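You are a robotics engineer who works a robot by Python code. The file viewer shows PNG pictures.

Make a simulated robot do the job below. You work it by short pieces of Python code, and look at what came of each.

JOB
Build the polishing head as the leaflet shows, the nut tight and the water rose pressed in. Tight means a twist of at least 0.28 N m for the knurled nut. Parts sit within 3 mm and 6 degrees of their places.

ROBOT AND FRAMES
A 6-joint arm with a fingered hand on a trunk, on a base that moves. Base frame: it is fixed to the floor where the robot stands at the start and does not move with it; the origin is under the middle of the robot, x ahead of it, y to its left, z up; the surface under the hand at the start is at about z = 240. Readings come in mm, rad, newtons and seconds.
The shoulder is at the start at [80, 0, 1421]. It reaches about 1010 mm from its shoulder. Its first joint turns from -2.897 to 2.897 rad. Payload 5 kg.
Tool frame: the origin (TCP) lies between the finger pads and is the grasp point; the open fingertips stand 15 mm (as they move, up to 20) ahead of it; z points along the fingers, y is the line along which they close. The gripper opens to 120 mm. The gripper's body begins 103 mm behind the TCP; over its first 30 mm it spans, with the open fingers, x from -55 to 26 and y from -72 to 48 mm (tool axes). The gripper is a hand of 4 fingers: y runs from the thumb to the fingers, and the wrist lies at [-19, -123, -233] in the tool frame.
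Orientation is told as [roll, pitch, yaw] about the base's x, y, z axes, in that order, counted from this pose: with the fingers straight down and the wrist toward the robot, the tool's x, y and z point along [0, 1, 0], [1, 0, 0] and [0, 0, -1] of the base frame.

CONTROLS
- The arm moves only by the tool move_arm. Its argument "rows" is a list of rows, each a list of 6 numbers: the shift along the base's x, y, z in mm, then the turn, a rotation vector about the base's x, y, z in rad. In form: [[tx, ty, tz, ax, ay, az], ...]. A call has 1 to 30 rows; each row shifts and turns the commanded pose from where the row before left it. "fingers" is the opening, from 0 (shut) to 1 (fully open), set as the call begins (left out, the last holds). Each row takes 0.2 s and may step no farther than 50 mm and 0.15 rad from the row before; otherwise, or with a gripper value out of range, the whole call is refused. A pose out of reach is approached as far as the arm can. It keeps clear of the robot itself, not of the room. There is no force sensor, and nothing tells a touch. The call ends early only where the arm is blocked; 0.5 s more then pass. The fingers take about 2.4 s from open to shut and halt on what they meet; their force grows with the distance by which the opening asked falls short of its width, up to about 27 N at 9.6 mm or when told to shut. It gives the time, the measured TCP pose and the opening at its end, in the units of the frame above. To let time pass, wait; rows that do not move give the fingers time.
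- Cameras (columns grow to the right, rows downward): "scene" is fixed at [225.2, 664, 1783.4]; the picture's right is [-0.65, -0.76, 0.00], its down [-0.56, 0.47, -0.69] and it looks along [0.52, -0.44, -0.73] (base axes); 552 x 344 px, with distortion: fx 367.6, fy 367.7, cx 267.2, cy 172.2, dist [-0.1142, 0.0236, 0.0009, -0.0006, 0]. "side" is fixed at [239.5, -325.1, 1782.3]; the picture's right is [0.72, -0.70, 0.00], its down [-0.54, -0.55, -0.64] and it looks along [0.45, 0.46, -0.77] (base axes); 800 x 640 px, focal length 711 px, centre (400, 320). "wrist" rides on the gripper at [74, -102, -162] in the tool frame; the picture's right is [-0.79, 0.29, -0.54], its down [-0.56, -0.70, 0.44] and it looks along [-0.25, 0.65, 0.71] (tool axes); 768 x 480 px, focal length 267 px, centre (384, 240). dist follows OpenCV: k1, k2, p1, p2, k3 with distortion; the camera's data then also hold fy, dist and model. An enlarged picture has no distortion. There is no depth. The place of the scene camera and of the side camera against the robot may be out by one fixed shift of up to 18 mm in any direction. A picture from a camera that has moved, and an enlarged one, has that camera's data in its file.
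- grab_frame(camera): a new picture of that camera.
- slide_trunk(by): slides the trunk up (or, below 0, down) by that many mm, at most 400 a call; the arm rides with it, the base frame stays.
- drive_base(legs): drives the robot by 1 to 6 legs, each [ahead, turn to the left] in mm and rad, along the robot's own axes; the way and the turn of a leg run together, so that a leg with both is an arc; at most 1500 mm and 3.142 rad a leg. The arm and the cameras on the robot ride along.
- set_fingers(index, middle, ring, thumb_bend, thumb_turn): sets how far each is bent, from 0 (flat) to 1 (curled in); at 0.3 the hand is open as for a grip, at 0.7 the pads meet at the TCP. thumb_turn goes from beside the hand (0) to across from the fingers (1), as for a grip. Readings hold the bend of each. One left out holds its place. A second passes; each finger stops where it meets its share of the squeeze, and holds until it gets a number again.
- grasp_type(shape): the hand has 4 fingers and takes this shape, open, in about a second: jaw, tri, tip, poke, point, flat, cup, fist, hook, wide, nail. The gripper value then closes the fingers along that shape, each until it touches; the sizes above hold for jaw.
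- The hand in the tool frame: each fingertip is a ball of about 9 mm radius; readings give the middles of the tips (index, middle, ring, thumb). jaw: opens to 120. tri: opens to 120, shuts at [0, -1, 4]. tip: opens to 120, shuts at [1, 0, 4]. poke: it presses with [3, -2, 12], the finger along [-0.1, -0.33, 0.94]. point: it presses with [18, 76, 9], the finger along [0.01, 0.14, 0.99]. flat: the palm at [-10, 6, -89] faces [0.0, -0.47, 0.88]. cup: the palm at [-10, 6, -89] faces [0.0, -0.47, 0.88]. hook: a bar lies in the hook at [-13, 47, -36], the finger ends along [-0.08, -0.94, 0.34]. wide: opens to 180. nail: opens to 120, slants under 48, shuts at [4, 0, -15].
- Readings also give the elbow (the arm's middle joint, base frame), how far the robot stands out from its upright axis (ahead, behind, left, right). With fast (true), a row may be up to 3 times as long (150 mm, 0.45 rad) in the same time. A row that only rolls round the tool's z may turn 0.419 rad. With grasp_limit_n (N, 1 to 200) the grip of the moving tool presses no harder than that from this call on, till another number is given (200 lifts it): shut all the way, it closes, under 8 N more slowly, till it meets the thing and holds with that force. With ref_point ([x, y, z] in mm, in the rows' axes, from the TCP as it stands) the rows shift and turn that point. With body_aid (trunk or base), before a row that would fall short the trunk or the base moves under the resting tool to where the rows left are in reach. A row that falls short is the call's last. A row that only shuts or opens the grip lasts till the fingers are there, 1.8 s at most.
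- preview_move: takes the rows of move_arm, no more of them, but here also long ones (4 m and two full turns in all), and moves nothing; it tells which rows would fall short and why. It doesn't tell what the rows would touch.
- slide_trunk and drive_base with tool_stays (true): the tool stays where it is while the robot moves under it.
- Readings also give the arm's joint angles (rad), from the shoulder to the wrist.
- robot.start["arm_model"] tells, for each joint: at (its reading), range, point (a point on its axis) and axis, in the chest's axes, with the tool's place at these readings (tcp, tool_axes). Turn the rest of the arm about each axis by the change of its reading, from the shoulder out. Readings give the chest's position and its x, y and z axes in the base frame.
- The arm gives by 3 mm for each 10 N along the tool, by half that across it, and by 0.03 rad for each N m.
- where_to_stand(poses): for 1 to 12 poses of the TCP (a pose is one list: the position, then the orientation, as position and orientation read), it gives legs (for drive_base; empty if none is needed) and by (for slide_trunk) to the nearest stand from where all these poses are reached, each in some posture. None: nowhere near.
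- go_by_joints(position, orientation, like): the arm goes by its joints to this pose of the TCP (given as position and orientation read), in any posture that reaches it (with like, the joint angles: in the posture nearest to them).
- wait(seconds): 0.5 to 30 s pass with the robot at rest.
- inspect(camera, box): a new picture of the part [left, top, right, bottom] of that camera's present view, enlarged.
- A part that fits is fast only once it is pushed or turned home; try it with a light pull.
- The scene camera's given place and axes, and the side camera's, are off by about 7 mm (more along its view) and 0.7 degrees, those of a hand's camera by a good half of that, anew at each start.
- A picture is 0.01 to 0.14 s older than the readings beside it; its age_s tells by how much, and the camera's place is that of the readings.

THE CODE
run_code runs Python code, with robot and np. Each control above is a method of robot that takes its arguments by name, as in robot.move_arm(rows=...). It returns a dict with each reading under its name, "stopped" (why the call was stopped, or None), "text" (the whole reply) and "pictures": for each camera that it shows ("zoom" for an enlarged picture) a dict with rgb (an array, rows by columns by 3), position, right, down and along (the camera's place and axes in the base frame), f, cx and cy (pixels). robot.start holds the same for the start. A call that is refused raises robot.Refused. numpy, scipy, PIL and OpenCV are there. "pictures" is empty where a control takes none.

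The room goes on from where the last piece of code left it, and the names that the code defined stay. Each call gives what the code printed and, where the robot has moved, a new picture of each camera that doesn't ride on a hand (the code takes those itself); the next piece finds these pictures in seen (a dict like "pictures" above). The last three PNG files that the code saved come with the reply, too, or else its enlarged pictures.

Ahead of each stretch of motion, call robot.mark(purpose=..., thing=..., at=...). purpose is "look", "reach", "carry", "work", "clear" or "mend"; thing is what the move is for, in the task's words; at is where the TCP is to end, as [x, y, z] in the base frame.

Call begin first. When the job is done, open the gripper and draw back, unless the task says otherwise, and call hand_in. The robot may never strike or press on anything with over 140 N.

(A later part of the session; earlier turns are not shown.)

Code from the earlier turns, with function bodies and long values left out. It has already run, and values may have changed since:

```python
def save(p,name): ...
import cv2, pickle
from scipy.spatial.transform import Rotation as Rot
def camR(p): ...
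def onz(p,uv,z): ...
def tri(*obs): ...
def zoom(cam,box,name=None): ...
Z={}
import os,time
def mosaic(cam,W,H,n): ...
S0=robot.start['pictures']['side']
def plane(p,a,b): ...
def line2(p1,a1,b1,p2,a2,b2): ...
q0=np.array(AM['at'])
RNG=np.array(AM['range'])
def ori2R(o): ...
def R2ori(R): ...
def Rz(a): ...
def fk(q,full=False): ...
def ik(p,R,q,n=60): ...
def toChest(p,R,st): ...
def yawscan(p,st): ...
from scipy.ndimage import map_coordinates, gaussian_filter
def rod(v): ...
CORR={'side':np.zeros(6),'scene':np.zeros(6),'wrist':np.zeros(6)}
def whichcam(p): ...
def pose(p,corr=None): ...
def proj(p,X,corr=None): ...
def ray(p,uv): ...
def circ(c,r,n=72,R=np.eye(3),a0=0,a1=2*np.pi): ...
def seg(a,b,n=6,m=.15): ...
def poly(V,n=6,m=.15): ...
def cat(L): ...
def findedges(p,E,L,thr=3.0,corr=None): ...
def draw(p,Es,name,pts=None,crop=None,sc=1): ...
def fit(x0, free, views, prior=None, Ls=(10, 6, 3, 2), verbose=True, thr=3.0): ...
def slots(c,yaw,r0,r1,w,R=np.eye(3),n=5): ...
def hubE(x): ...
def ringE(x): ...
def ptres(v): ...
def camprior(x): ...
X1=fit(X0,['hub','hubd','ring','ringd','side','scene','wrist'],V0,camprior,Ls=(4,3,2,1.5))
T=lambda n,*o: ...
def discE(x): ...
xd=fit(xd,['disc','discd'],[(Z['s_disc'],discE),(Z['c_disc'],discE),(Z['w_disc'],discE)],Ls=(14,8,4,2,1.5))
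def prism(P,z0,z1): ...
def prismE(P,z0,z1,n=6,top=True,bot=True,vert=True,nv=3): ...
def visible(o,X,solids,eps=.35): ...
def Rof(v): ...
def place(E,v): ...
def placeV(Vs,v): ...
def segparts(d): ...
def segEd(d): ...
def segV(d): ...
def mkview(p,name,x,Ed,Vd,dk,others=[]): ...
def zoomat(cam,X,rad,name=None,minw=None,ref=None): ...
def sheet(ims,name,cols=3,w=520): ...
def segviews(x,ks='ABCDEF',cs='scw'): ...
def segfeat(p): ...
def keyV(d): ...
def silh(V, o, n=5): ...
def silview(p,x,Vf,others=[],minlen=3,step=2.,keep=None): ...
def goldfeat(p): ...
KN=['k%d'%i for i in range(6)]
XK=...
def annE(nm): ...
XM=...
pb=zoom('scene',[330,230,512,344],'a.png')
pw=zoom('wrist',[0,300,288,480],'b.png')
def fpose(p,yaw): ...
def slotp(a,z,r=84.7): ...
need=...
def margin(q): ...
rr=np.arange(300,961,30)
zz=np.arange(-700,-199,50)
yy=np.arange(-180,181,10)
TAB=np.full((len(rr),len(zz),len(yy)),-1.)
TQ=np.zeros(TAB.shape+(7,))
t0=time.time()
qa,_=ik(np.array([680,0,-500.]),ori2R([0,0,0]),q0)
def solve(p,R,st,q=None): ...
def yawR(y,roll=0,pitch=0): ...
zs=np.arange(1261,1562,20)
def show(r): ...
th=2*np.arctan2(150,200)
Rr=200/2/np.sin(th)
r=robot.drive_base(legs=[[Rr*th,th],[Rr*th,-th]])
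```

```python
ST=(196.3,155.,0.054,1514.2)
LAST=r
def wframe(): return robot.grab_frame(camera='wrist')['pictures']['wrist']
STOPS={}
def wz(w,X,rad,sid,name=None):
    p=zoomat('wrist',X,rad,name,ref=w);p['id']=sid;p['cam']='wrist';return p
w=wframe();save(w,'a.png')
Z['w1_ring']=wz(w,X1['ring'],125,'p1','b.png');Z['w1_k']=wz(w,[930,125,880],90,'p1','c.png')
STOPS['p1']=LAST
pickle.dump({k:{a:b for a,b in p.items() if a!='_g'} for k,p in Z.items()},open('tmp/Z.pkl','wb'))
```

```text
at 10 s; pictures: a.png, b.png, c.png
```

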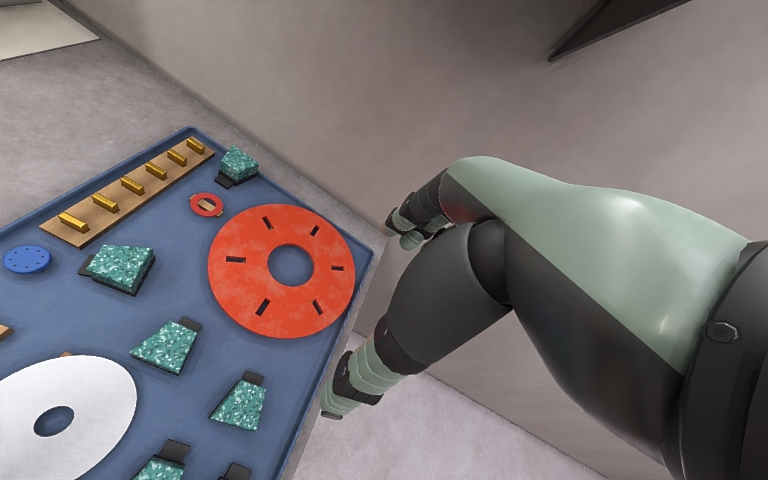

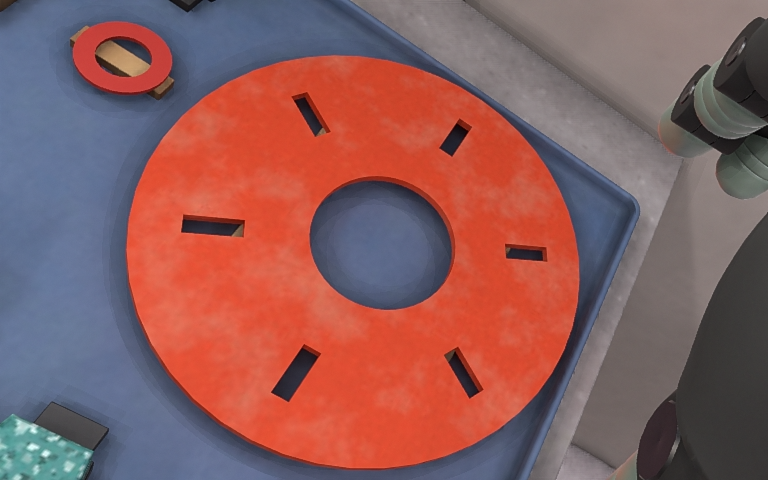

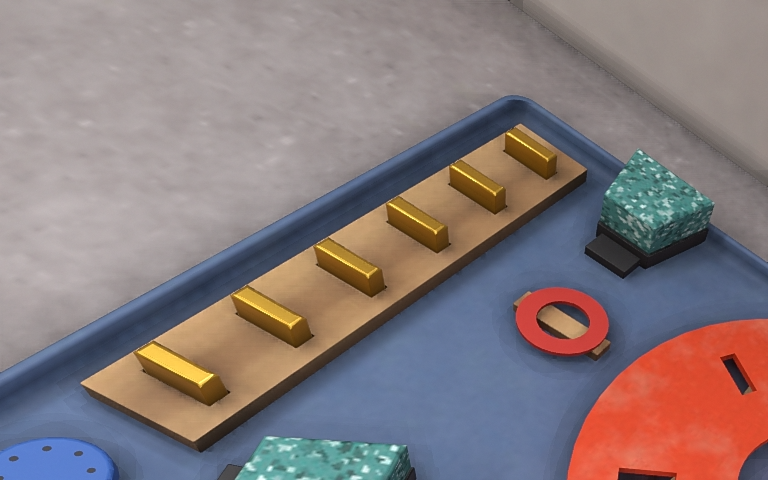

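```python
from scipy.spatial.transform import Slerp
from scipy.interpolate import PchipInterpolator
def cur(r=None):
    r=r or LAST; return np.array(r['position'],float),ori2R(r['orientation'])
def pathrows(P0,Rs0,wps,vmax=45.,wmax=.14,blend=25.,ease=True,vend=None):
    # wps: list of (p,R); corner-blended polyline, orientation by slerp along the legs
    Ps=[np.array(P0,float)]+[np.array(w[0],float) for w in wps];Rs=[Rs0]+[w[1] for w in wps]
    c=[0]
    for i in range(1,len(Ps)):
        c.append(c[-1]+max(np.linalg.norm(Ps[i]-Ps[i-1])/vmax,np.linalg.norm(cv2.Rodrigues(Rs[i]@Rs[i-1].T)[0])/wmax,1e-3))
    c=np.array(c);sl=Slerp(c,Rot.from_matrix(Rs));Pa=np.array(Ps)
    lin=lambda s:np.array([np.interp(s,c,Pa[:,k]) for k in range(3)])
    def at(s):
        for i in range(1,len(c)-1):
            b=min(blend/vmax,(c[i]-c[i-1])*.5,(c[i+1]-c[i])*.5)
            if abs(s-c[i])<b:
                t=(s-c[i]+b)/(2*b);return (1-t)**2*lin(c[i]-b)+2*t*(1-t)*Pa[i]+t*t*lin(c[i]+b)
        return lin(s)
    tot=c[-1]
    if ease:
        n=1
        while True:
            k=np.arange(n);v=np.minimum(np.minimum((k+.8)/2.2,(n-1-k+.5)/2.8),1)
            if v.sum()>=tot: break
            n+=1
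    else: n=int(np.ceil(tot-1e-6));v=np.ones(max(n,1))
    s=np.minimum(np.cumsum(v)/v.sum()*tot,tot);rows=[];pp,Rp=Ps[0],Rs[0];poses=[]
    for si in s:
        p,R=at(si),sl(si).as_matrix();rows.append([*(p-pp),*cv2.Rodrigues(R@Rp.T)[0].ravel()]);pp,Rp=p,R;poses.append((p,R))
    return [[round(float(a),5) for a in r_] for r_ in rows],poses
def stand(): c=LAST['chest position'];return (ST[0],ST[1],ST[2],c[2])
def check(poses):
    q=np.array(LAST['joint angles']);mm=9;ez=1e4
    for p,R in poses:
        q,m=solve(p,R,stand(),q);mm=min(mm,m);ez=min(ez,fk(q,True)[2][2][2]+stand()[3])
    return mm,ez,q
def mv(rows,**kw):
    global LAST
    for i in range(0,len(rows),30):
        LAST=robot.move_arm(rows=rows[i:i+30],**kw)
        if LAST['stopped']: print('STOPPED',LAST['stopped'],LAST['text'][:400]);break
    return LAST
def go(wps,dry=False,force=False,fingers=None,limit=None,**kw):
    rows,poses=pathrows(*cur(),wps,**kw);m,ez,q=check(poses)
    if dry or m<.01:
        print('rows',len(rows),'margin %.2f elbow z %.0f'%(m,ez),q)
        if len(rows)<=30: print(robot.preview_move(rows=rows)['text'])
        if dry or not force: 
            if not dry: raise RuntimeError('out of reach in my model')
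            return
    a={}
    if fingers is not None: a['fingers']=float(fingers)
    if limit is not None: a['grasp_limit_n']=limit
    mv(rows,**a);p,R=cur()
    print('n',len(rows),'t',LAST['time'],'at',p,'err',p-wps[-1][0],cv2.Rodrigues(R@wps[-1][1].T)[0].ravel()*1000,'gap',LAST['finger_gap'])
def tips(r=None):
    r=r or LAST;p,R=cur(r);return np.array(r['fingertips'])@R.T+p
robot.mark(purpose='reach',thing='key 1',at=[829,120,896])
LAST=robot.grasp_type(shape='tip');print(LAST['fingertips'],LAST['bend'],LAST['finger_gap'])
go([(np.array([829,120,945.]),yawR(2.7))],fingers=22/120)
print(LAST['fingertips'],LAST['bend'])
w=wframe();save(w,'a.png');Z['w2_k']=wz(w,[860,122,890],75,'p2','b.png');STOPS['p2']=LAST
Z['c2']=zoomat('scene',[829,120,950],90,'c.png')
```

```text
[[0.8, 67.8, 2.6], [-11.8, -4.0, -49.9], [-31.9, -9.2, -62.4], [-0.3, -69.8, 2.1]] [0.31, 0.9, 0.94, 0.3, 0.97] 112.8
n 11 t 14.0 at [826.9 120.  943.6] err [-2.1  0.  -1.4] [-3.04  0.86 -2.12] gap 19.8
[[0.7, 19.5, 4.2], [-11.1, -3.9, -55.1], [-32.9, -7.5, -64.4], [0.8, -21.0, 3.6]] [0.62, 0.93, 0.95, 0.64, 1.0]
at 14 s; pictures: scene, side, a.png, b.png, c.png
```

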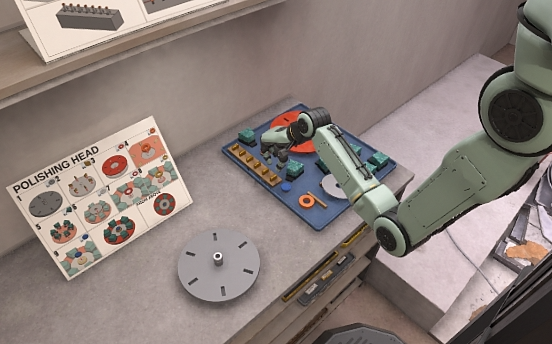

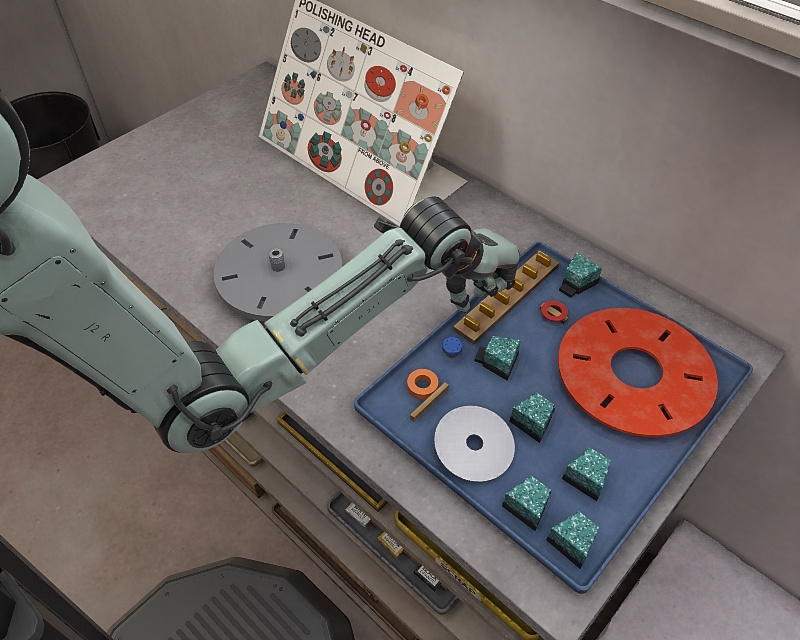

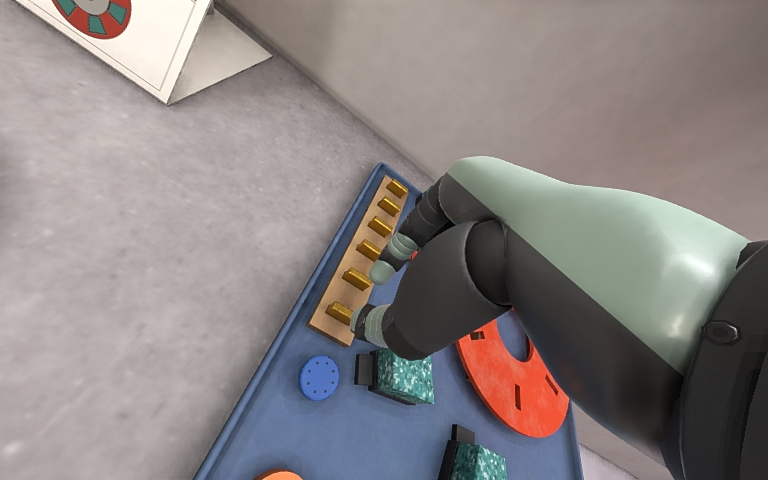

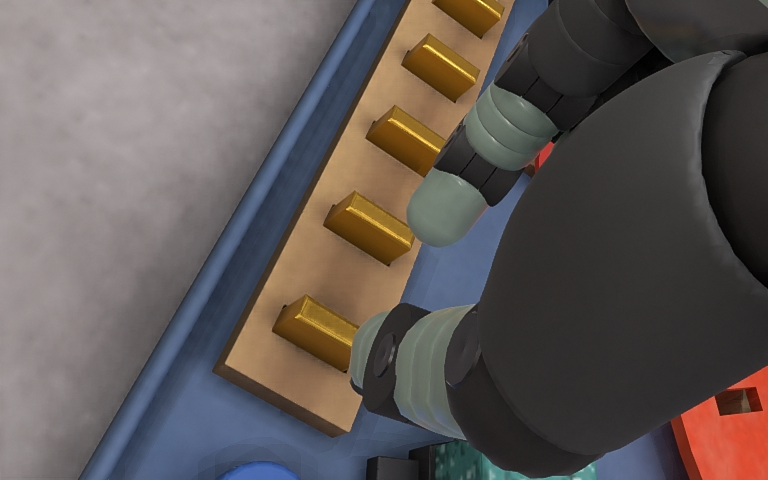

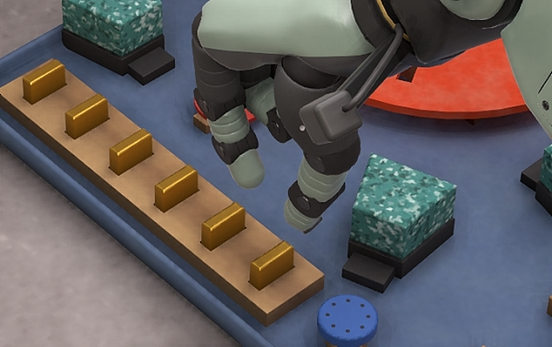

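```python
for k in ['w_ring','w_k','w_disc']: Z[k]['id']='p0'
def rackE(x):
    l,w_=x['rackd'];V=np.array([(-l/2,-w_/2,0),(l/2,-w_/2,0),(l/2,w_/2,0),(-l/2,w_/2,0)])
    return place(cat([seg(V[0],V[1],30,.03),seg(V[1],V[2],8),seg(V[2],V[3],30,.03),seg(V[3],V[0],8)]),x['rack'])
G={**X1,**XK,**xd,**XM,'rack':np.array([928.8,124.9,870.5,np.radians(2.7)]),'rackd':np.array([239.5,42.5]),'p0':np.zeros(6),'p1':np.zeros(6),'p2':np.zeros(6)}
def handmask(p):
    a=gaussian_filter(p['rgb'].astype(np.float32),(1,1,0));r_,g,b=a[...,0],a[...,1],a[...,2]
    m=((g>r_+4)&(g>b+2))|((a.max(2)<75)&(a.max(2)-a.min(2)<14))
    m=cv2.morphologyEx(m.astype(np.uint8),cv2.MORPH_OPEN,np.ones((7,7),np.uint8))
    return cv2.dilate(m,np.ones((11,11),np.uint8))==0
def keyviews(p,x,idx=range(6),zmin=872.5):
    q=goldfeat(p);out=[]
    for i in idx:
        v=silview(q,x,lambda y,i=i:placeV(keyV(y['keyd']),y['k%d'%i]),keep=lambda P:P[:,2]>x['k%d'%i][2]-14.5);out.append(v)
    return out
Z['w2_k']['mask']=handmask(Z['w2_k'])
# coarse alignment of the new stops
for sid,vs in [('p1',[(Z['w1_ring'],ringE),(Z['w1_k'],rackE)]),('p2',[(Z['w2_k'],rackE)]+keyviews(Z['w2_k'],G,range(4)))]:
    G=fit(G,[sid],vs,Ls=(25,12,6,3),prior=lambda y:y[sid]/[3,3,3,4,4,4]);print(sid,G[sid])
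def sphE(p,c,r=9.,n=40):
    o=pose(p)[1];d=np.array(c)-o;L=np.linalg.norm(d);d/=L;a=np.cross(d,[0,0,1.]);a/=np.linalg.norm(a);M=np.c_[a,np.cross(d,a),d]
    return circ(np.array(c)-d*r*r/L,r*np.sqrt(1-r*r/L/L),n,M)
Z['w2_t']=wz(w,cur()[0],25,'p2')
draw(Z['w2_t'],[sphE(Z['w2_t'],t) for t in tips()[[0,3]]],'a.png')
draw(Z['c2'],[sphE(Z['c2'],t) for t in tips()[[0,3]]],'b.png',sc=2)
Z['s2']=zoomat('side',cur()[0],40);draw(Z['s2'],[sphE(Z['s2'],t) for t in tips()[[0,3]]],'c.png')
```

```text
fit [(214, 0.13), (76, 0.68)]
p1 [-1.33  0.83 -0.17 -0.89 -1.7  -0.31]
fit [(38, 0.33), (21, 1.18), (25, 2.38), (7, 0.6), (26, 0.63)]
p2 [ -4.47  -0.48   5.92  -1.5  -10.18  -0.62]
at 14 s; pictures: a.png, b.png, c.png
```

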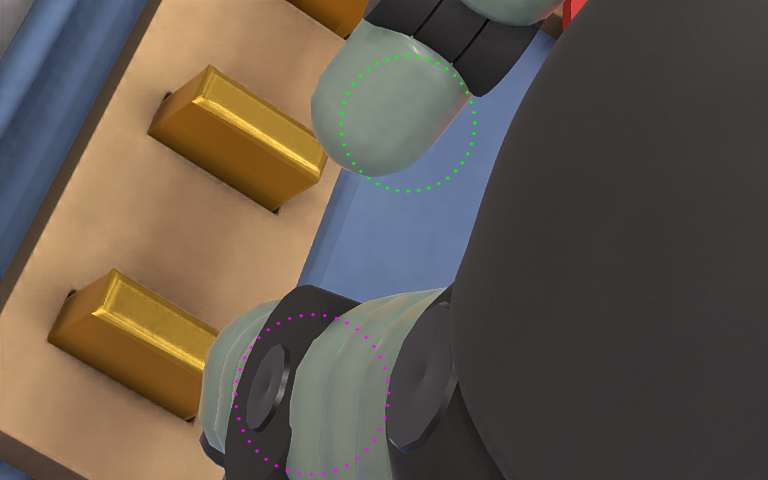

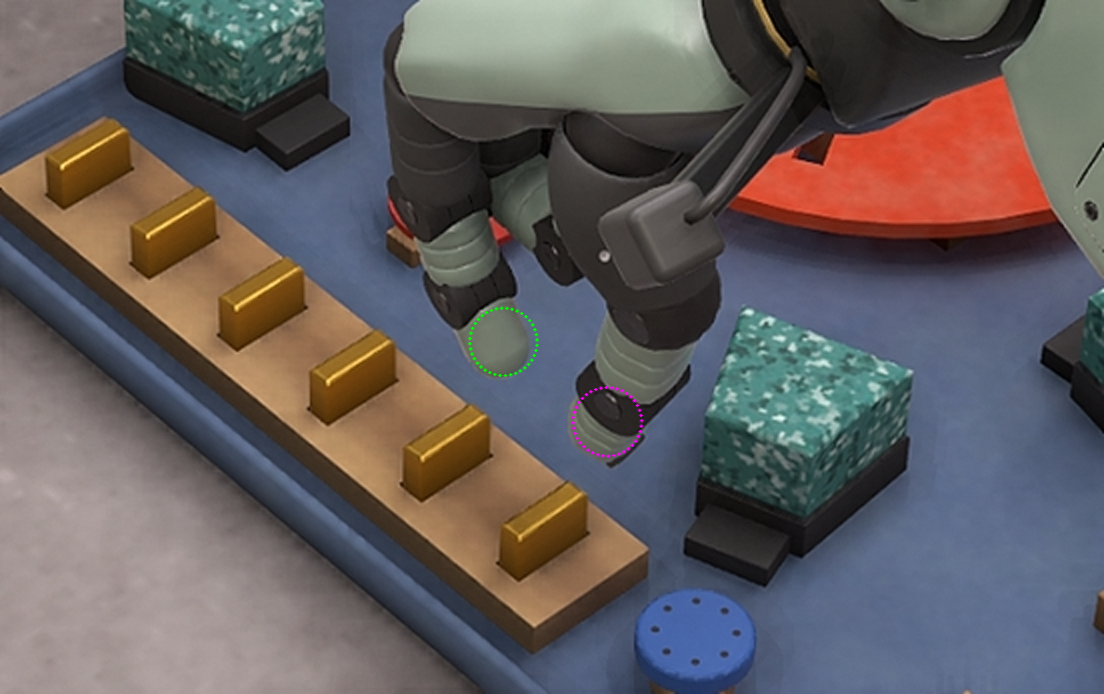

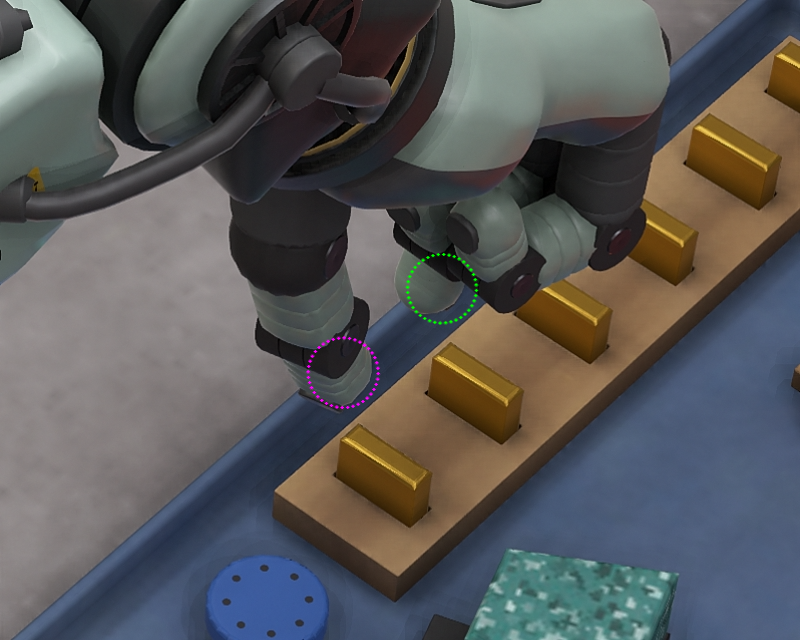

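```python
TIPOBS=[(Z['w2_t'],(379,108),tips()[0],.4),(Z['c2'],(248.5,171),tips()[0],.6),(Z['s2'],(430,278),tips()[0],.6)]
def allviews(x):
    V=[(Z['s_hub'],hubE),(Z['c_hub'],hubE),(Z['s_ring'],ringE),(Z['c_ring'],ringE),(Z['w_ring'],ringE),(Z['w1_ring'],ringE),
       (Z['s_disc'],discE),(Z['c_disc'],discE),(Z['w_disc'],discE),(Z['s_keys'],rackE),(Z['c_k'],rackE),(Z['w_k'],rackE),(Z['w1_k'],rackE),(Z['w2_k'],rackE)]
    V+=keyviews(Z['s_k1'],x,range(3))+keyviews(Z['sk2'],x,range(3,6))+keyviews(Z['c_k'],x)+keyviews(Z['w_k'],x)+keyviews(Z['w1_k'],x)+keyviews(Z['w2_k'],x,range(4))
    return V
SIDS=['p0','p1','p2']
def gprior(y):
    c={**CORR,**y}
    out=[camprior(y),y['p0']/[1.5,1.5,.3,1,1,2],*[y[s]/[.3,.3,.3,1,1,1] for s in SIDS[1:]],[y[k][j]/.005 for k in KN for j in (4,5)],[(y['keyd'][2]-27)/.01,(y['keyd'][3]-1)/.05]]
    for p,uv,P,sg in TIPOBS:
        R,t=pose(p,c);out.append((proj(p,P,c)[0]-uv)*np.linalg.norm(P-t)/p['f']/sg)
    return np.concatenate(out)*.5
FREE=['hub','hubd','ring','ringd','side','scene','wrist','disc','discd','rack','rackd','keyd']+KN
t0=time.time()
G=fit(G,FREE+SIDS,allviews(G),gprior,Ls=(5,3,2));print(time.time()-t0)
for k in FREE+SIDS: print(k,G[k])
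print(gprior(G)[-6:]*2)
```

```text
fit [(173, 0.17), (174, 0.17), (214, 0.11), (214, 0.11), (214, 0.08), (214, 0.09), (96, 0.15), (96, 0.08), (88, 0.07), (76, 0.08), (76, 0.07), (69, 0.08), (76, 0.07), (39, 0.05), (28, 0.15), (28, 0.11), (28, 0.15), (29, 0.1), (29, 0.07), (29, 0.04), (28, 0.23), (28, 0.15), (28, 0.17), (29, 0.1), (29, 0.15), (29, 0.22), (28, 0.12), (28, 0.13), (27, 0.13), (28, 0.11), (28, 0.09), (28, 0.3), (28, 0.09), (28, 0.08), (28, 0.1), (29, 0.1), (29, 0.09), (29, 0.05), (18, 0.26), (25, 0.14), (17, 0.06), (28, 0.09)]
116.4229257106781
hub [680.25 436.5  880.02   0.57]
hubd [111.54  71.49  98.42   8.99]
ring [ 947.46 -122.5   878.74    0.05]
ringd [120.83  71.21  98.72   9.49  39.88]
side [-1.06  7.72 -2.52 -3.39 -1.3   0.15]
scene [  7.73  17.11   5.39   5.02  -0.66 -18.61]
wrist [ 5.79  0.91  2.5  -2.86 -1.61  0.46]
disc [671.53 -33.08 870.79   0.15   0.01]
discd [58.94 12.67]
rack [929.99 121.89 868.51   0.05]
rackd [239.74  43.87]
keyd [ 7.87 25.8  27.    0.99]
k0 [830.18 116.81 884.68   0.05  -0.    -0.  ]
k1 [870.15 118.85 884.67   0.05  -0.     0.  ]
k2 [910.1  120.9  884.67   0.05  -0.     0.  ]
k3 [950.01 122.91 884.71   0.05  -0.     0.  ]
k4 [989.98 124.97 884.67   0.05  -0.     0.  ]
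k5 [1029.94  126.98  884.65    0.05    0.      0.  ]
p0 [ 0.58 -0.54 -0.06 -0.7  -0.44 -0.23]
p1 [-0.18  0.16  0.31  1.36 -0.25 -0.02]
p2 [ 0.18 -0.22 -0.23 -0.65  0.92  0.  ]
[ 0.44 -0.16  0.14  0.4   0.14  0.29]
at 14 s; pictures: none, as the robot has not moved
```

```python
for k in ['side','scene','wrist']+SIDS: CORR[k]=np.array(G[k])
def pose(p,corr=None):
    corr=corr or CORR
    c=corr[whichcam(p)]
    if '_R' not in p: p['_R']=camR(p);p['cam']=whichcam(p)
    R=p['_R'];t=np.array(p['position'],float)
    t=t+R.T@c[:3];R=rod(c[3:]/1000).T@R
    d=corr.get(p.get('id'))
    if d is not None: t=t+d[:3];R=R@rod(d[3:]/1000).T
    return R,t
print([np.degrees(G[k][3]) for k in KN],np.degrees(G['rack'][3]),np.degrees(G['hub'][3]))
KY=2.92
def keygrasp(i):
    R=yawR(KY);return G['k%d'%i][:3]+[0,0,-1.0]-R@np.array([.75,-.6,0]),R
p,R=keygrasp(0)
go([(p+[0,0,22],R),(p,R)],vmax=22)
print(LAST['fingertips'],tips()[[0,3]])
w=wframe();Z['t']=wz(w,cur()[0],25,'none');draw(Z['t'],[sphE(Z['t'],t) for t in tips()[[0,3]]],'a.png')
zoomat('side',cur()[0],30,'b.png');zoomat('scene',cur()[0],30,'c.png');
```

```text
[np.float64(2.9234553869023916), np.float64(2.9281567246142752), np.float64(2.7945611109455593), np.float64(2.8027500947653183), np.float64(2.892609443715176), np.float64(2.851451362424167)] 2.912357375713479 32.94298365566925
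n 5 t 15.3 at [831.5 116.6 884.1] err [0.68 0.51 0.42] [ 5.2  -3.73  2.05] gap 19.8
[[0.7, 19.5, 4.2], [-11.1, -3.9, -55.1], [-32.9, -7.5, -64.4], [0.8, -21.0, 3.6]] [[850.95 118.35 879.98]
 [810.5  116.31 880.42]]
at 15 s; pictures: scene, side, a.png, b.png, c.png
```

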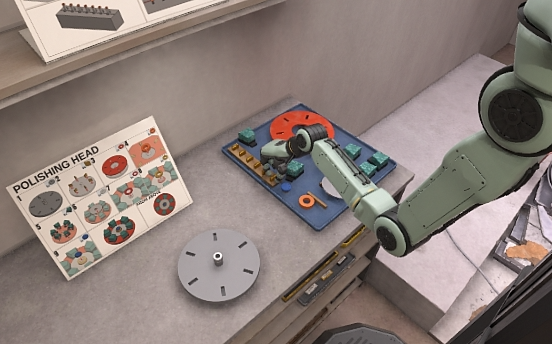

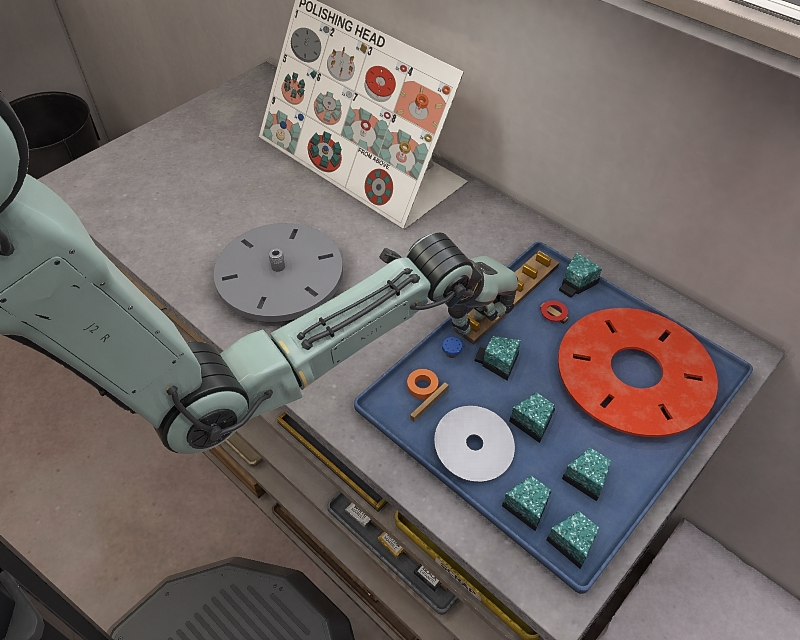

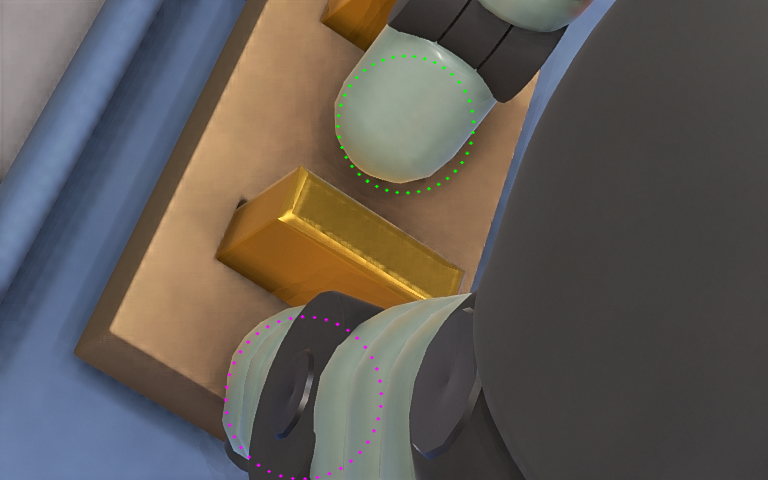

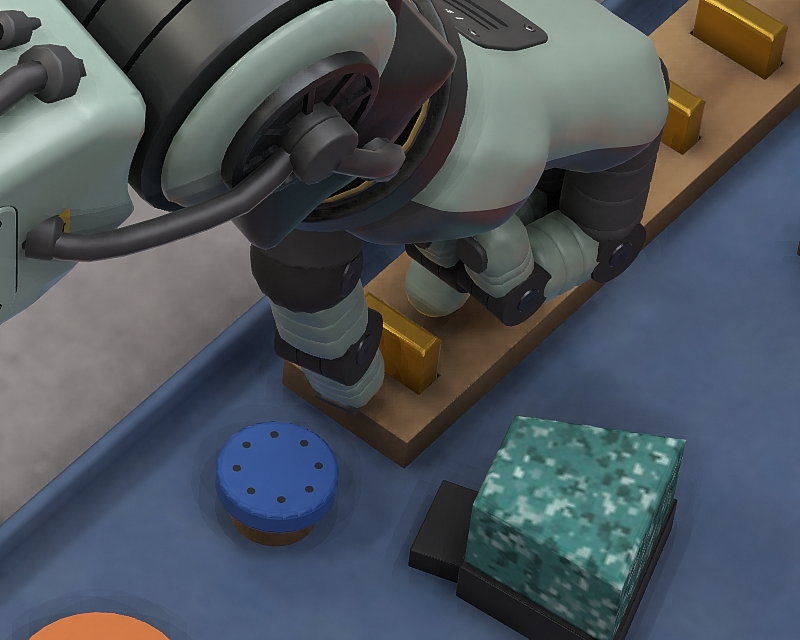

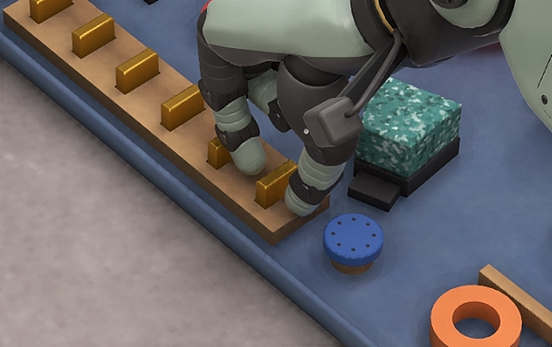

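```python
def grip(f=0.,limit=None,n=1):
    a={} if limit is None else {'grasp_limit_n':limit}
    mv([[0]*6]*n,fingers=float(f),**a);print('grip t',LAST['time'],'gap',LAST['finger_gap'],LAST['fingertips'],LAST['position'])
grip(0,12)
w=wframe();Z['t0']=wz(w,cur()[0],25,'none','a.png');Pg=cur()
robot.mark(purpose='carry',thing='key 1',at=[752,482,895])
go([(cur()[0]+[0,0,28],yawR(KY))],vmax=14)
print(LAST['fingertips'])
w=wframe();Z['t1']=wz(w,cur()[0]+[0,0,-10],25,'none','b.png');Z['t1s']=zoomat('side',cur()[0],30,'c.png');Z['t1c']=zoomat('scene',cur()[0],30)
```

```text
grip t 16.8 gap 3.5 [[2.7, 10.2, 5.0], [-10.6, -4.7, -61.8], [-33.4, -7.7, -72.1], [-0.1, -11.5, 2.8]] [831.2, 116.2, 884.1]
n 5 t 18.1 at [832.9 116.8 912.7] err [1.7 0.6 0.6] [-0.05  1.    4.04] gap 3.5
[[4.8, 10.8, 5.2], [-10.8, -2.6, -69.5], [-32.8, -5.1, -77.5], [-0.1, -10.1, 3.0]]
at 18 s; pictures: scene, side, a.png, b.png, c.png
```

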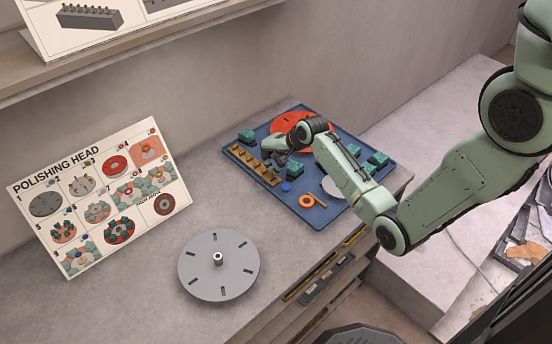

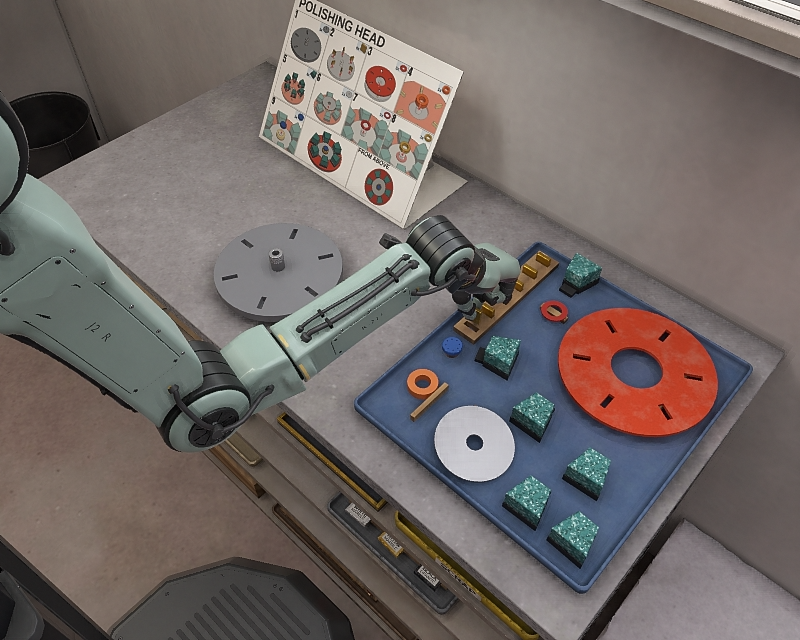

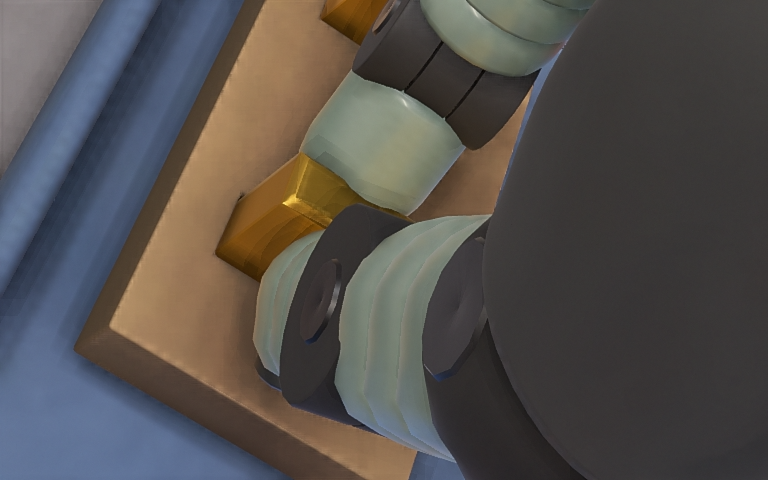

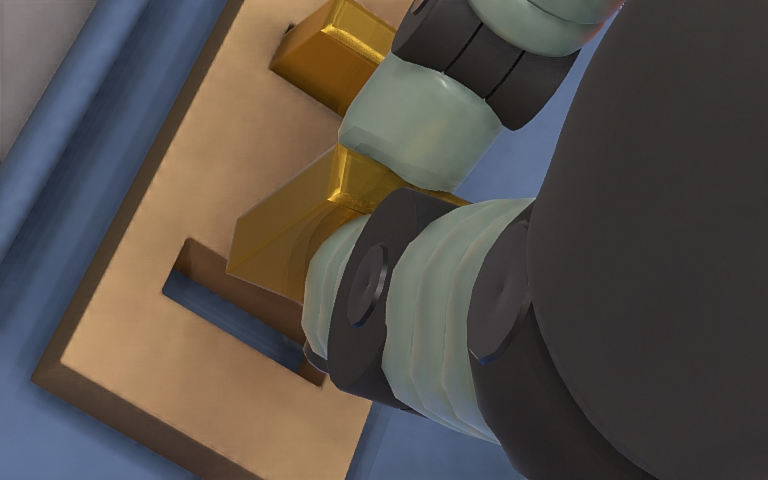

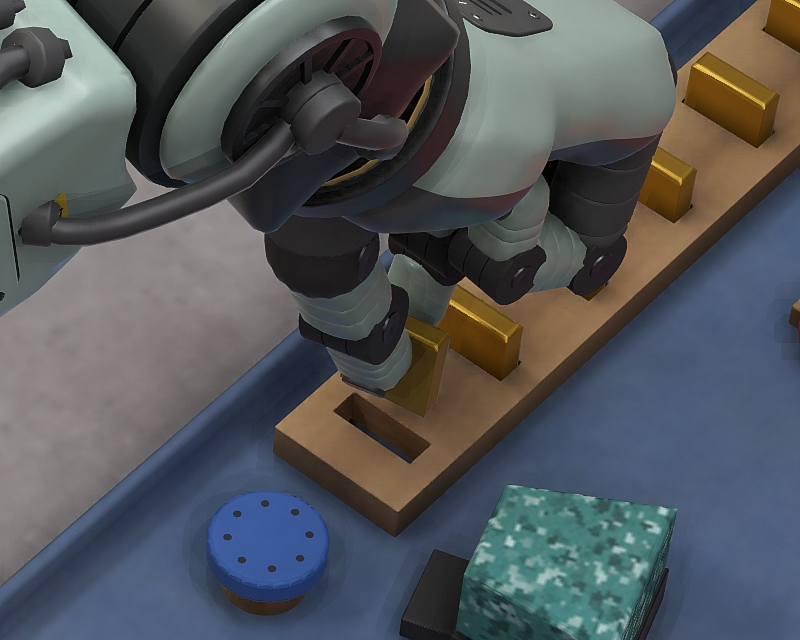

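```python
def keyV(d):
    t,l,h,c=d[:4];a=[(-t/2,-l/2),(t/2,-l/2),(t/2,l/2),(-t/2,l/2)];b=[(-t/2+c,-l/2+c),(t/2-c,-l/2+c),(t/2-c,l/2-c),(-t/2+c,l/2-c)]
    return [np.vstack([prism(a,-h,-c),np.c_[np.array(b),np.zeros(4)]])]
def goldfeat(p):
    a=gaussian_filter(p['rgb'].astype(np.float32),(.6,.6,0));q={k:v for k,v in p.items() if k!='_g'}
    s=(a[...,0]-a[...,2])/(a[...,0]+a[...,2]+10)
    q['_g']=np.dstack([s*150,a[...,2]*.5,a[...,0]*.3]);return q
def hm(p,d=7):
    a=gaussian_filter(p['rgb'].astype(np.float32),(1,1,0));r_,g,b=a[...,0],a[...,1],a[...,2]
    m=((g>r_+3)&(g>b+1))|((a.max(2)<70)&(a.max(2)-a.min(2)<14))
    m=cv2.morphologyEx(m.astype(np.uint8),cv2.MORPH_OPEN,np.ones((5,5),np.uint8))
    return cv2.dilate(m,np.ones((d,d),np.uint8))==0
def fingersolids(r=None):
    p,R=cur(r);T_=np.array((r or LAST)['fingertips']);out=[]
    u=np.random.RandomState(0).randn(60,3);u/=np.linalg.norm(u,axis=1)[:,None]
    for i,d in ((0,[0,.45,-.9]),(3,[0,-.5,-.87])):
        V=np.vstack([T_[i]+u*8,T_[i]+np.array(d)*45+u*10]);out.append(V@R.T+p)
    return out
def v6(p,R):
    z=R[:,2];ax=np.cross([0,0,1],z);n=np.linalg.norm(ax);t=ax/n*np.arctan2(n,z[2]) if n>1e-9 else np.zeros(3)
    M=rod(t).T@R;return np.r_[p,np.arctan2(M[1,0],M[0,0]),t[:2]]
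KD=np.array([7.9,25.85,27.9,1.])
def fitkey(pics,v0,Ls=(14,8,4,2.5),sig=(3,3,3,.2,.2,.2),name='a.png',free=['k'],keep=None):
    x={'k':np.array(v0,float),'keyd':KD.copy()};qs=[]
    for p in pics:
        q=goldfeat(p);q['mask']=hm(p);qs.append(q)
    for L in Ls:
        vs=[silview(q,x,lambda y:placeV(keyV(y['keyd']),y['k']),step=1.,keep=keep) for q in qs]
        x=fit(x,free,vs,Ls=(L,),verbose=L==Ls[-1],thr=5,prior=lambda y:np.r_[(y['k']-v0)/sig,(y['keyd']-KD)/[.01,.01,1,.01]])
    ims=[]
    for p,f in vs:
        E=f(x);m=findedges(p,E,2.5,5)[2];u=proj(p,x['k'][:3]-[0,0,13])[0];s_=p['f']/np.linalg.norm(pose(p)[1]-x['k'][:3])*24
        H_,W_=p['rgb'].shape[:2];c=[int(max(0,u[0]-s_)),int(max(0,u[1]-s_)),int(min(W_,u[0]+s_)),int(min(H_,u[1]+s_))]
        ims.append(draw(p,[(E[0][m],),(E[0][~m],)],None,crop=c,sc=max(1,int(round(260/s_)))))
    if name: sheet(ims,name,cols=len(ims),w=480)
    print('key',x['k'][:3],np.degrees(x['k'][3:]),x['keyd'][2]);return x['k']
p,R=cur()
v0=np.r_[p+[0,2,1],np.radians(KY+9),0,np.radians(-3)]
vk=fitkey([Z['t1'],Z['t1s'],Z['t1c']],v0,Ls=(24,14,8,4,2.5),free=['k','keyd'])
```

```text
fit [(43, 0.1), (44, 0.44), (21, 0.96)]
key [834.13 116.65 914.44] [6.43 0.5  6.04] 28.764971572304106
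at 18 s; pictures: a.png
```

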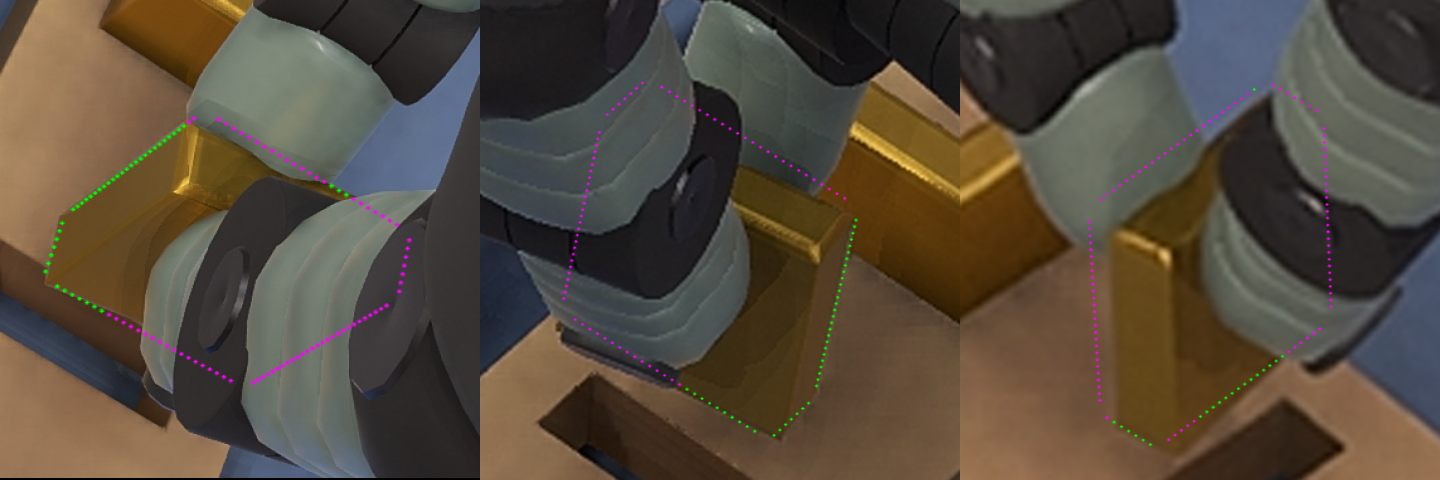

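```python
_fe=findedges
def findedges(p,E,L,thr=3.0,corr=None):
    if '_s' not in p: return _fe(p,E,L,thr,corr)
    X,T_=E;u=proj(p,X,corr);v=proj(p,X+.1*T_,corr)-u;v/=np.linalg.norm(v,axis=1)[:,None]+1e-12;n=np.c_[-v[:,1],v[:,0]]
    cen=(u.min(0)+u.max(0))/2
    n*=np.sign(((u-cen)*n).sum(1))[:,None]
    s=np.arange(-L-1.5,L+1.51,.25);prof=0
    for k in (-3,-1.5,0,1.5,3):
        P=u[:,None]+n[:,None]*s[None,:,None]+k*v[:,None]-.5
        prof=prof+map_coordinates(p['_s'],[P[...,1],P[...,0]],order=1,mode='nearest')/5
    g=prof[:,:-6]-prof[:,6:];ss=s[3:-3];w=g*np.exp(-.5*(ss/(L*1.2))**2);i=w.argmax(1);H,W=p['rgb'].shape[:2];off=np.zeros(len(u))
    for j in range(len(u)):
        a,b=max(0,i[j]-6),min(len(ss),i[j]+7);gg=np.maximum(g[j,a:b]-.6*g[j,i[j]],0)+1e-9;off[j]=(gg*ss[a:b]).sum()/gg.sum()
    e=u+n*off[:,None]
    ok=(g[np.arange(len(u)),i]>thr)&(np.abs(off)<L)&(u[:,0]>3)&(u[:,1]>3)&(u[:,0]<W-3)&(u[:,1]<H-3)
    if p.get('mask') is not None: ok&=p['mask'][np.clip(e[:,1].astype(int),0,H-1),np.clip(e[:,0].astype(int),0,W-1)]
    return e,n,ok
def goldfeat(p):
    a=gaussian_filter(p['rgb'].astype(np.float32),(.7,.7,0));q={k:v for k,v in p.items() if k!='_g'}
    q['_s']=100*np.clip((a[...,1]-a[...,2])/(a[...,1]+a[...,2]+8),-.05,.3);return q
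sheet([np.dstack([np.clip(goldfeat(p)['_s']*7+40,0,255).astype(np.uint8)]*2+[(hm(p)*120).astype(np.uint8)]) for p in [Z['t1'],Z['t1s'],Z['t1c']]],'b.png')
KD[2]=28.
vk=fitkey([Z['t1'],Z['t1s'],Z['t1c']],np.r_[833,116,913.5,np.radians(7),0,np.radians(6)],Ls=(16,10,6,4,2.5))
```

```text
fit [(31, 0.06), (38, 0.12), (25, 1.22)]
key [833.45 116.97 913.29] [ 8.26 -0.08  4.55] 28.0
at 18 s; pictures: b.png, a.png
```

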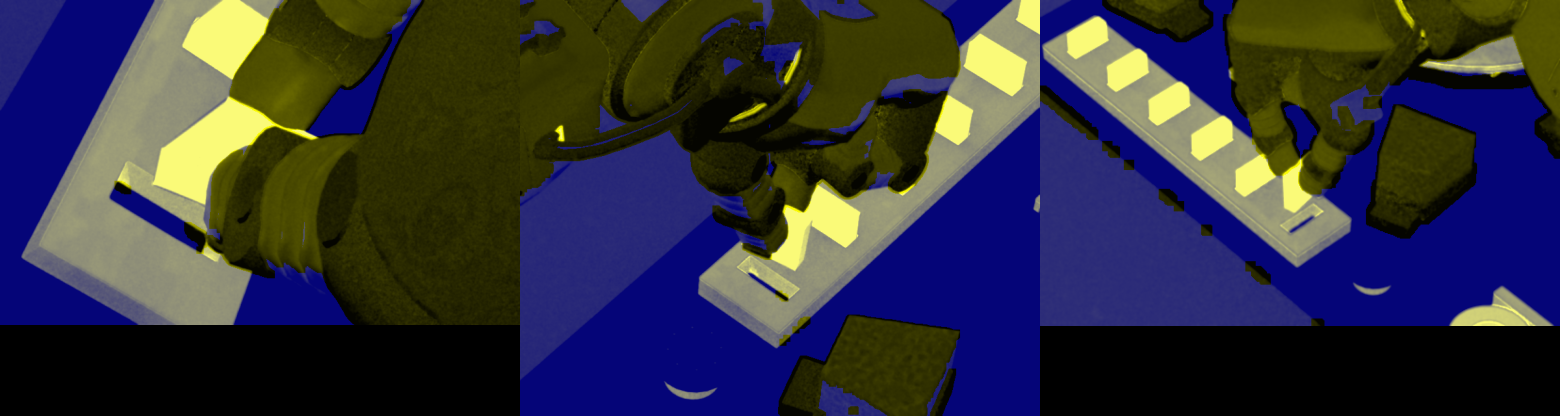

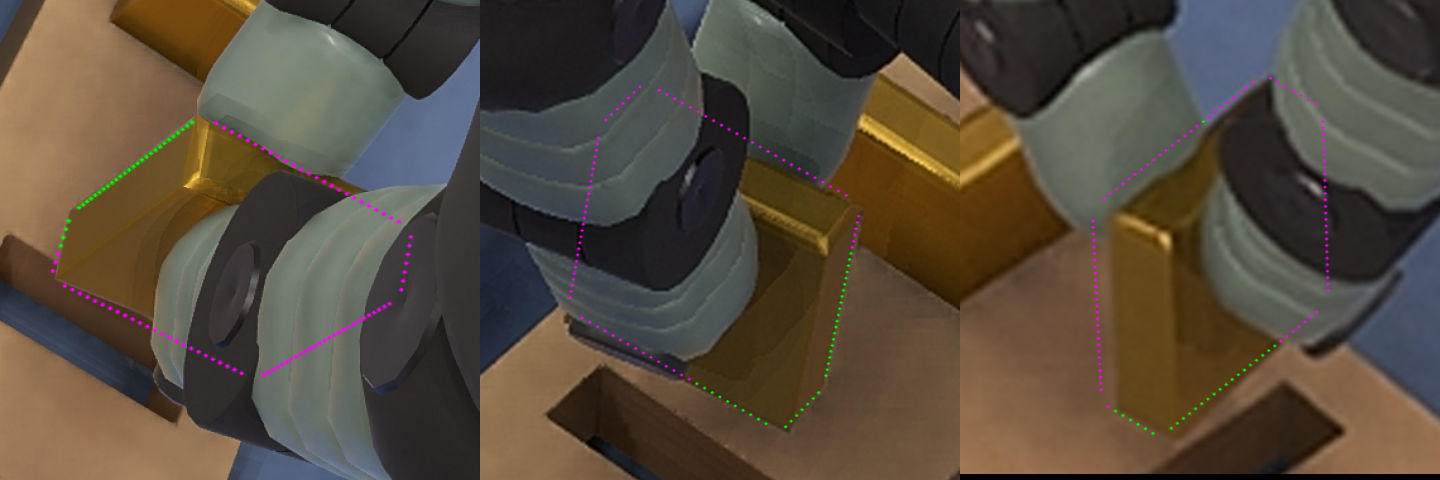

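```python
def rackall(x):
    L=[rackE(x)]
    for i in range(6):
        v=x['k%d'%i].copy();v[2]=x['rack'][2];L.append(place(poly([(-4.5,-13.5,0),(4.5,-13.5,0),(4.5,13.5,0),(-4.5,13.5,0)],8),v))
    return cat(L)
draw(Z['t1'],[rackall(G)],'a.png');draw(Z['t1c'],[rackall(G)],'b.png',sc=3,crop=(150,60,420,300));draw(Z['t'],[rackall(G)],'c.png')
print(Z['t1']['position'],Z['t1']['age_s'],cur()[0]+cur()[1]@[74,-102,-162]);print(Z['t']['position'])
```

```text
[ 727.2  185.8 1074.8] 0.027 [ 727.15  185.09 1074.8 ]
[ 726.   184.  1045.4]
at 18 s; pictures: a.png, b.png, c.png
```

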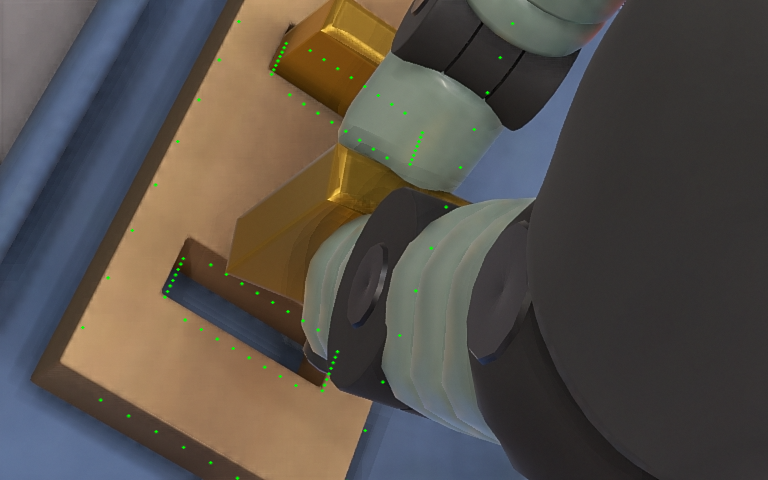

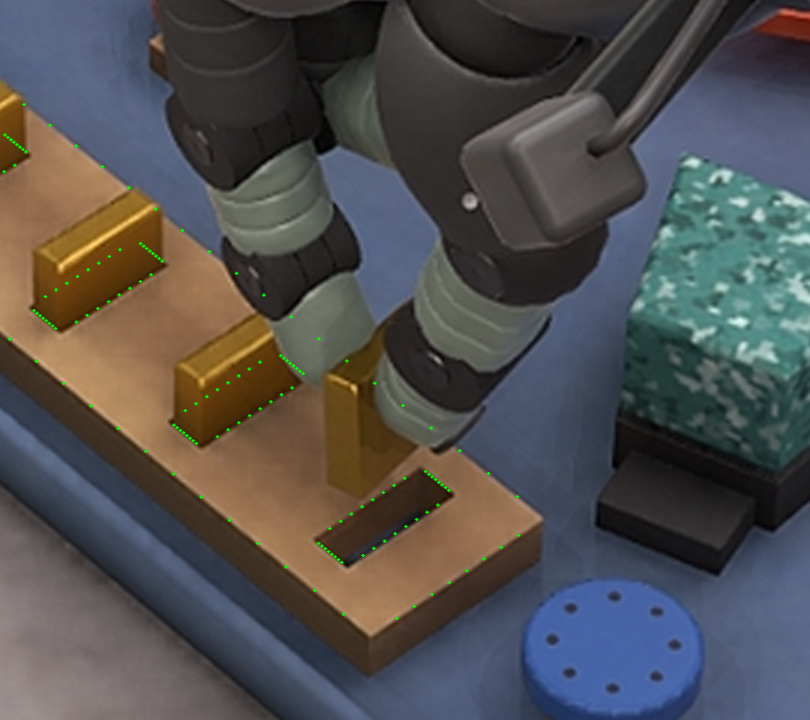

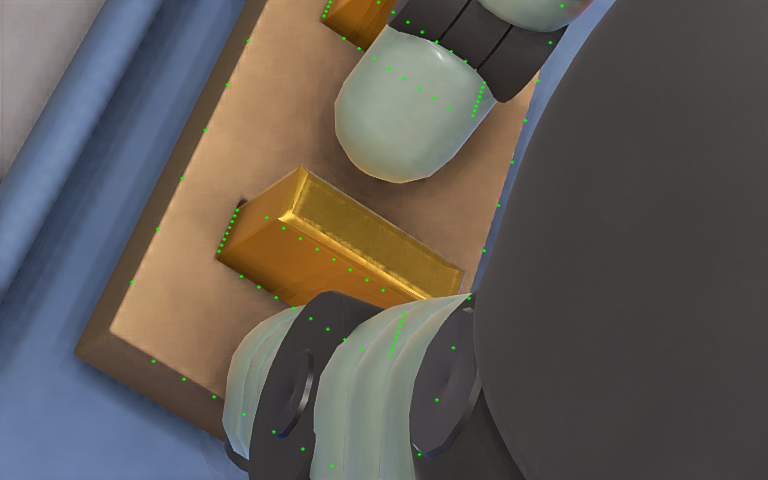

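```python
NS=[3]
def newsid():
    NS[0]+=1;s='q%d'%NS[0];CORR[s]=np.zeros(6);return s
def fixw(sid,views,Ls=(20,12,6,3,2),sig=(1,1,1,4,4,4),thr=3.):
    x=fit({**G,sid:CORR[sid]},[sid],views,Ls=Ls,prior=lambda y:y[sid]/sig*.5,thr=thr);CORR[sid]=x[sid];print('wrist offset',x[sid])
MOUNT_R=None
def truetool(p,r=None):
    # tool pose from the corrected wrist picture
    P,R=cur(r);d=CORR[p['id']];c=np.array(p['position'],float)+camR(p).T@CORR['wrist'][:3];dR=rod(d[3:]/1000)
    return c+d[:3]+dR@(P-c),dR@R
def rackview(p,gone):
    def f(x):
        L=[rackE(x)]
        for i in gone:
            v=x['k%d'%i].copy();v[2]=x['rack'][2];L.append(place(poly([(-4.5,-13.5,0),(4.5,-13.5,0),(4.5,13.5,0),(-4.5,13.5,0)],8),v))
        return cat(L)
    p['mask']=hm(p,15);return (p,f)
sid=newsid();Z['t1']['id']=sid;Z['t1b']=wz(w,[900,122,880],90,sid)
fixw(sid,[rackview(Z['t1'],[0]),rackview(Z['t1b'],[0])])
vk=fitkey([Z['t1'],Z['t1s'],Z['t1c']],np.r_[832,116.5,913.3,np.radians(9),0,np.radians(5)],Ls=(16,10,6,4,2.5),free=['k','keyd'])
P,R=truetool(Z['t1']);print(P,np.degrees(R2ori(R)),cur()[0],np.degrees(R2ori(cur()[1])))
```

```text
fit [(29, 0.47), (71, 0.14)]
wrist offset [ 0.02 -0.37  1.02 -1.5   8.02 -1.34]
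fit [(49, 0.28), (38, 0.14), (49, 0.21)]
key [832.32 116.28 914.69] [10.56 -0.18  4.4 ] 28.110479303690816
[831.52 116.05 912.99] [-0.06  0.52  3.07] [832.9 116.8 912.7] [-0.    0.06  3.15]
at 18 s; pictures: a.png
```

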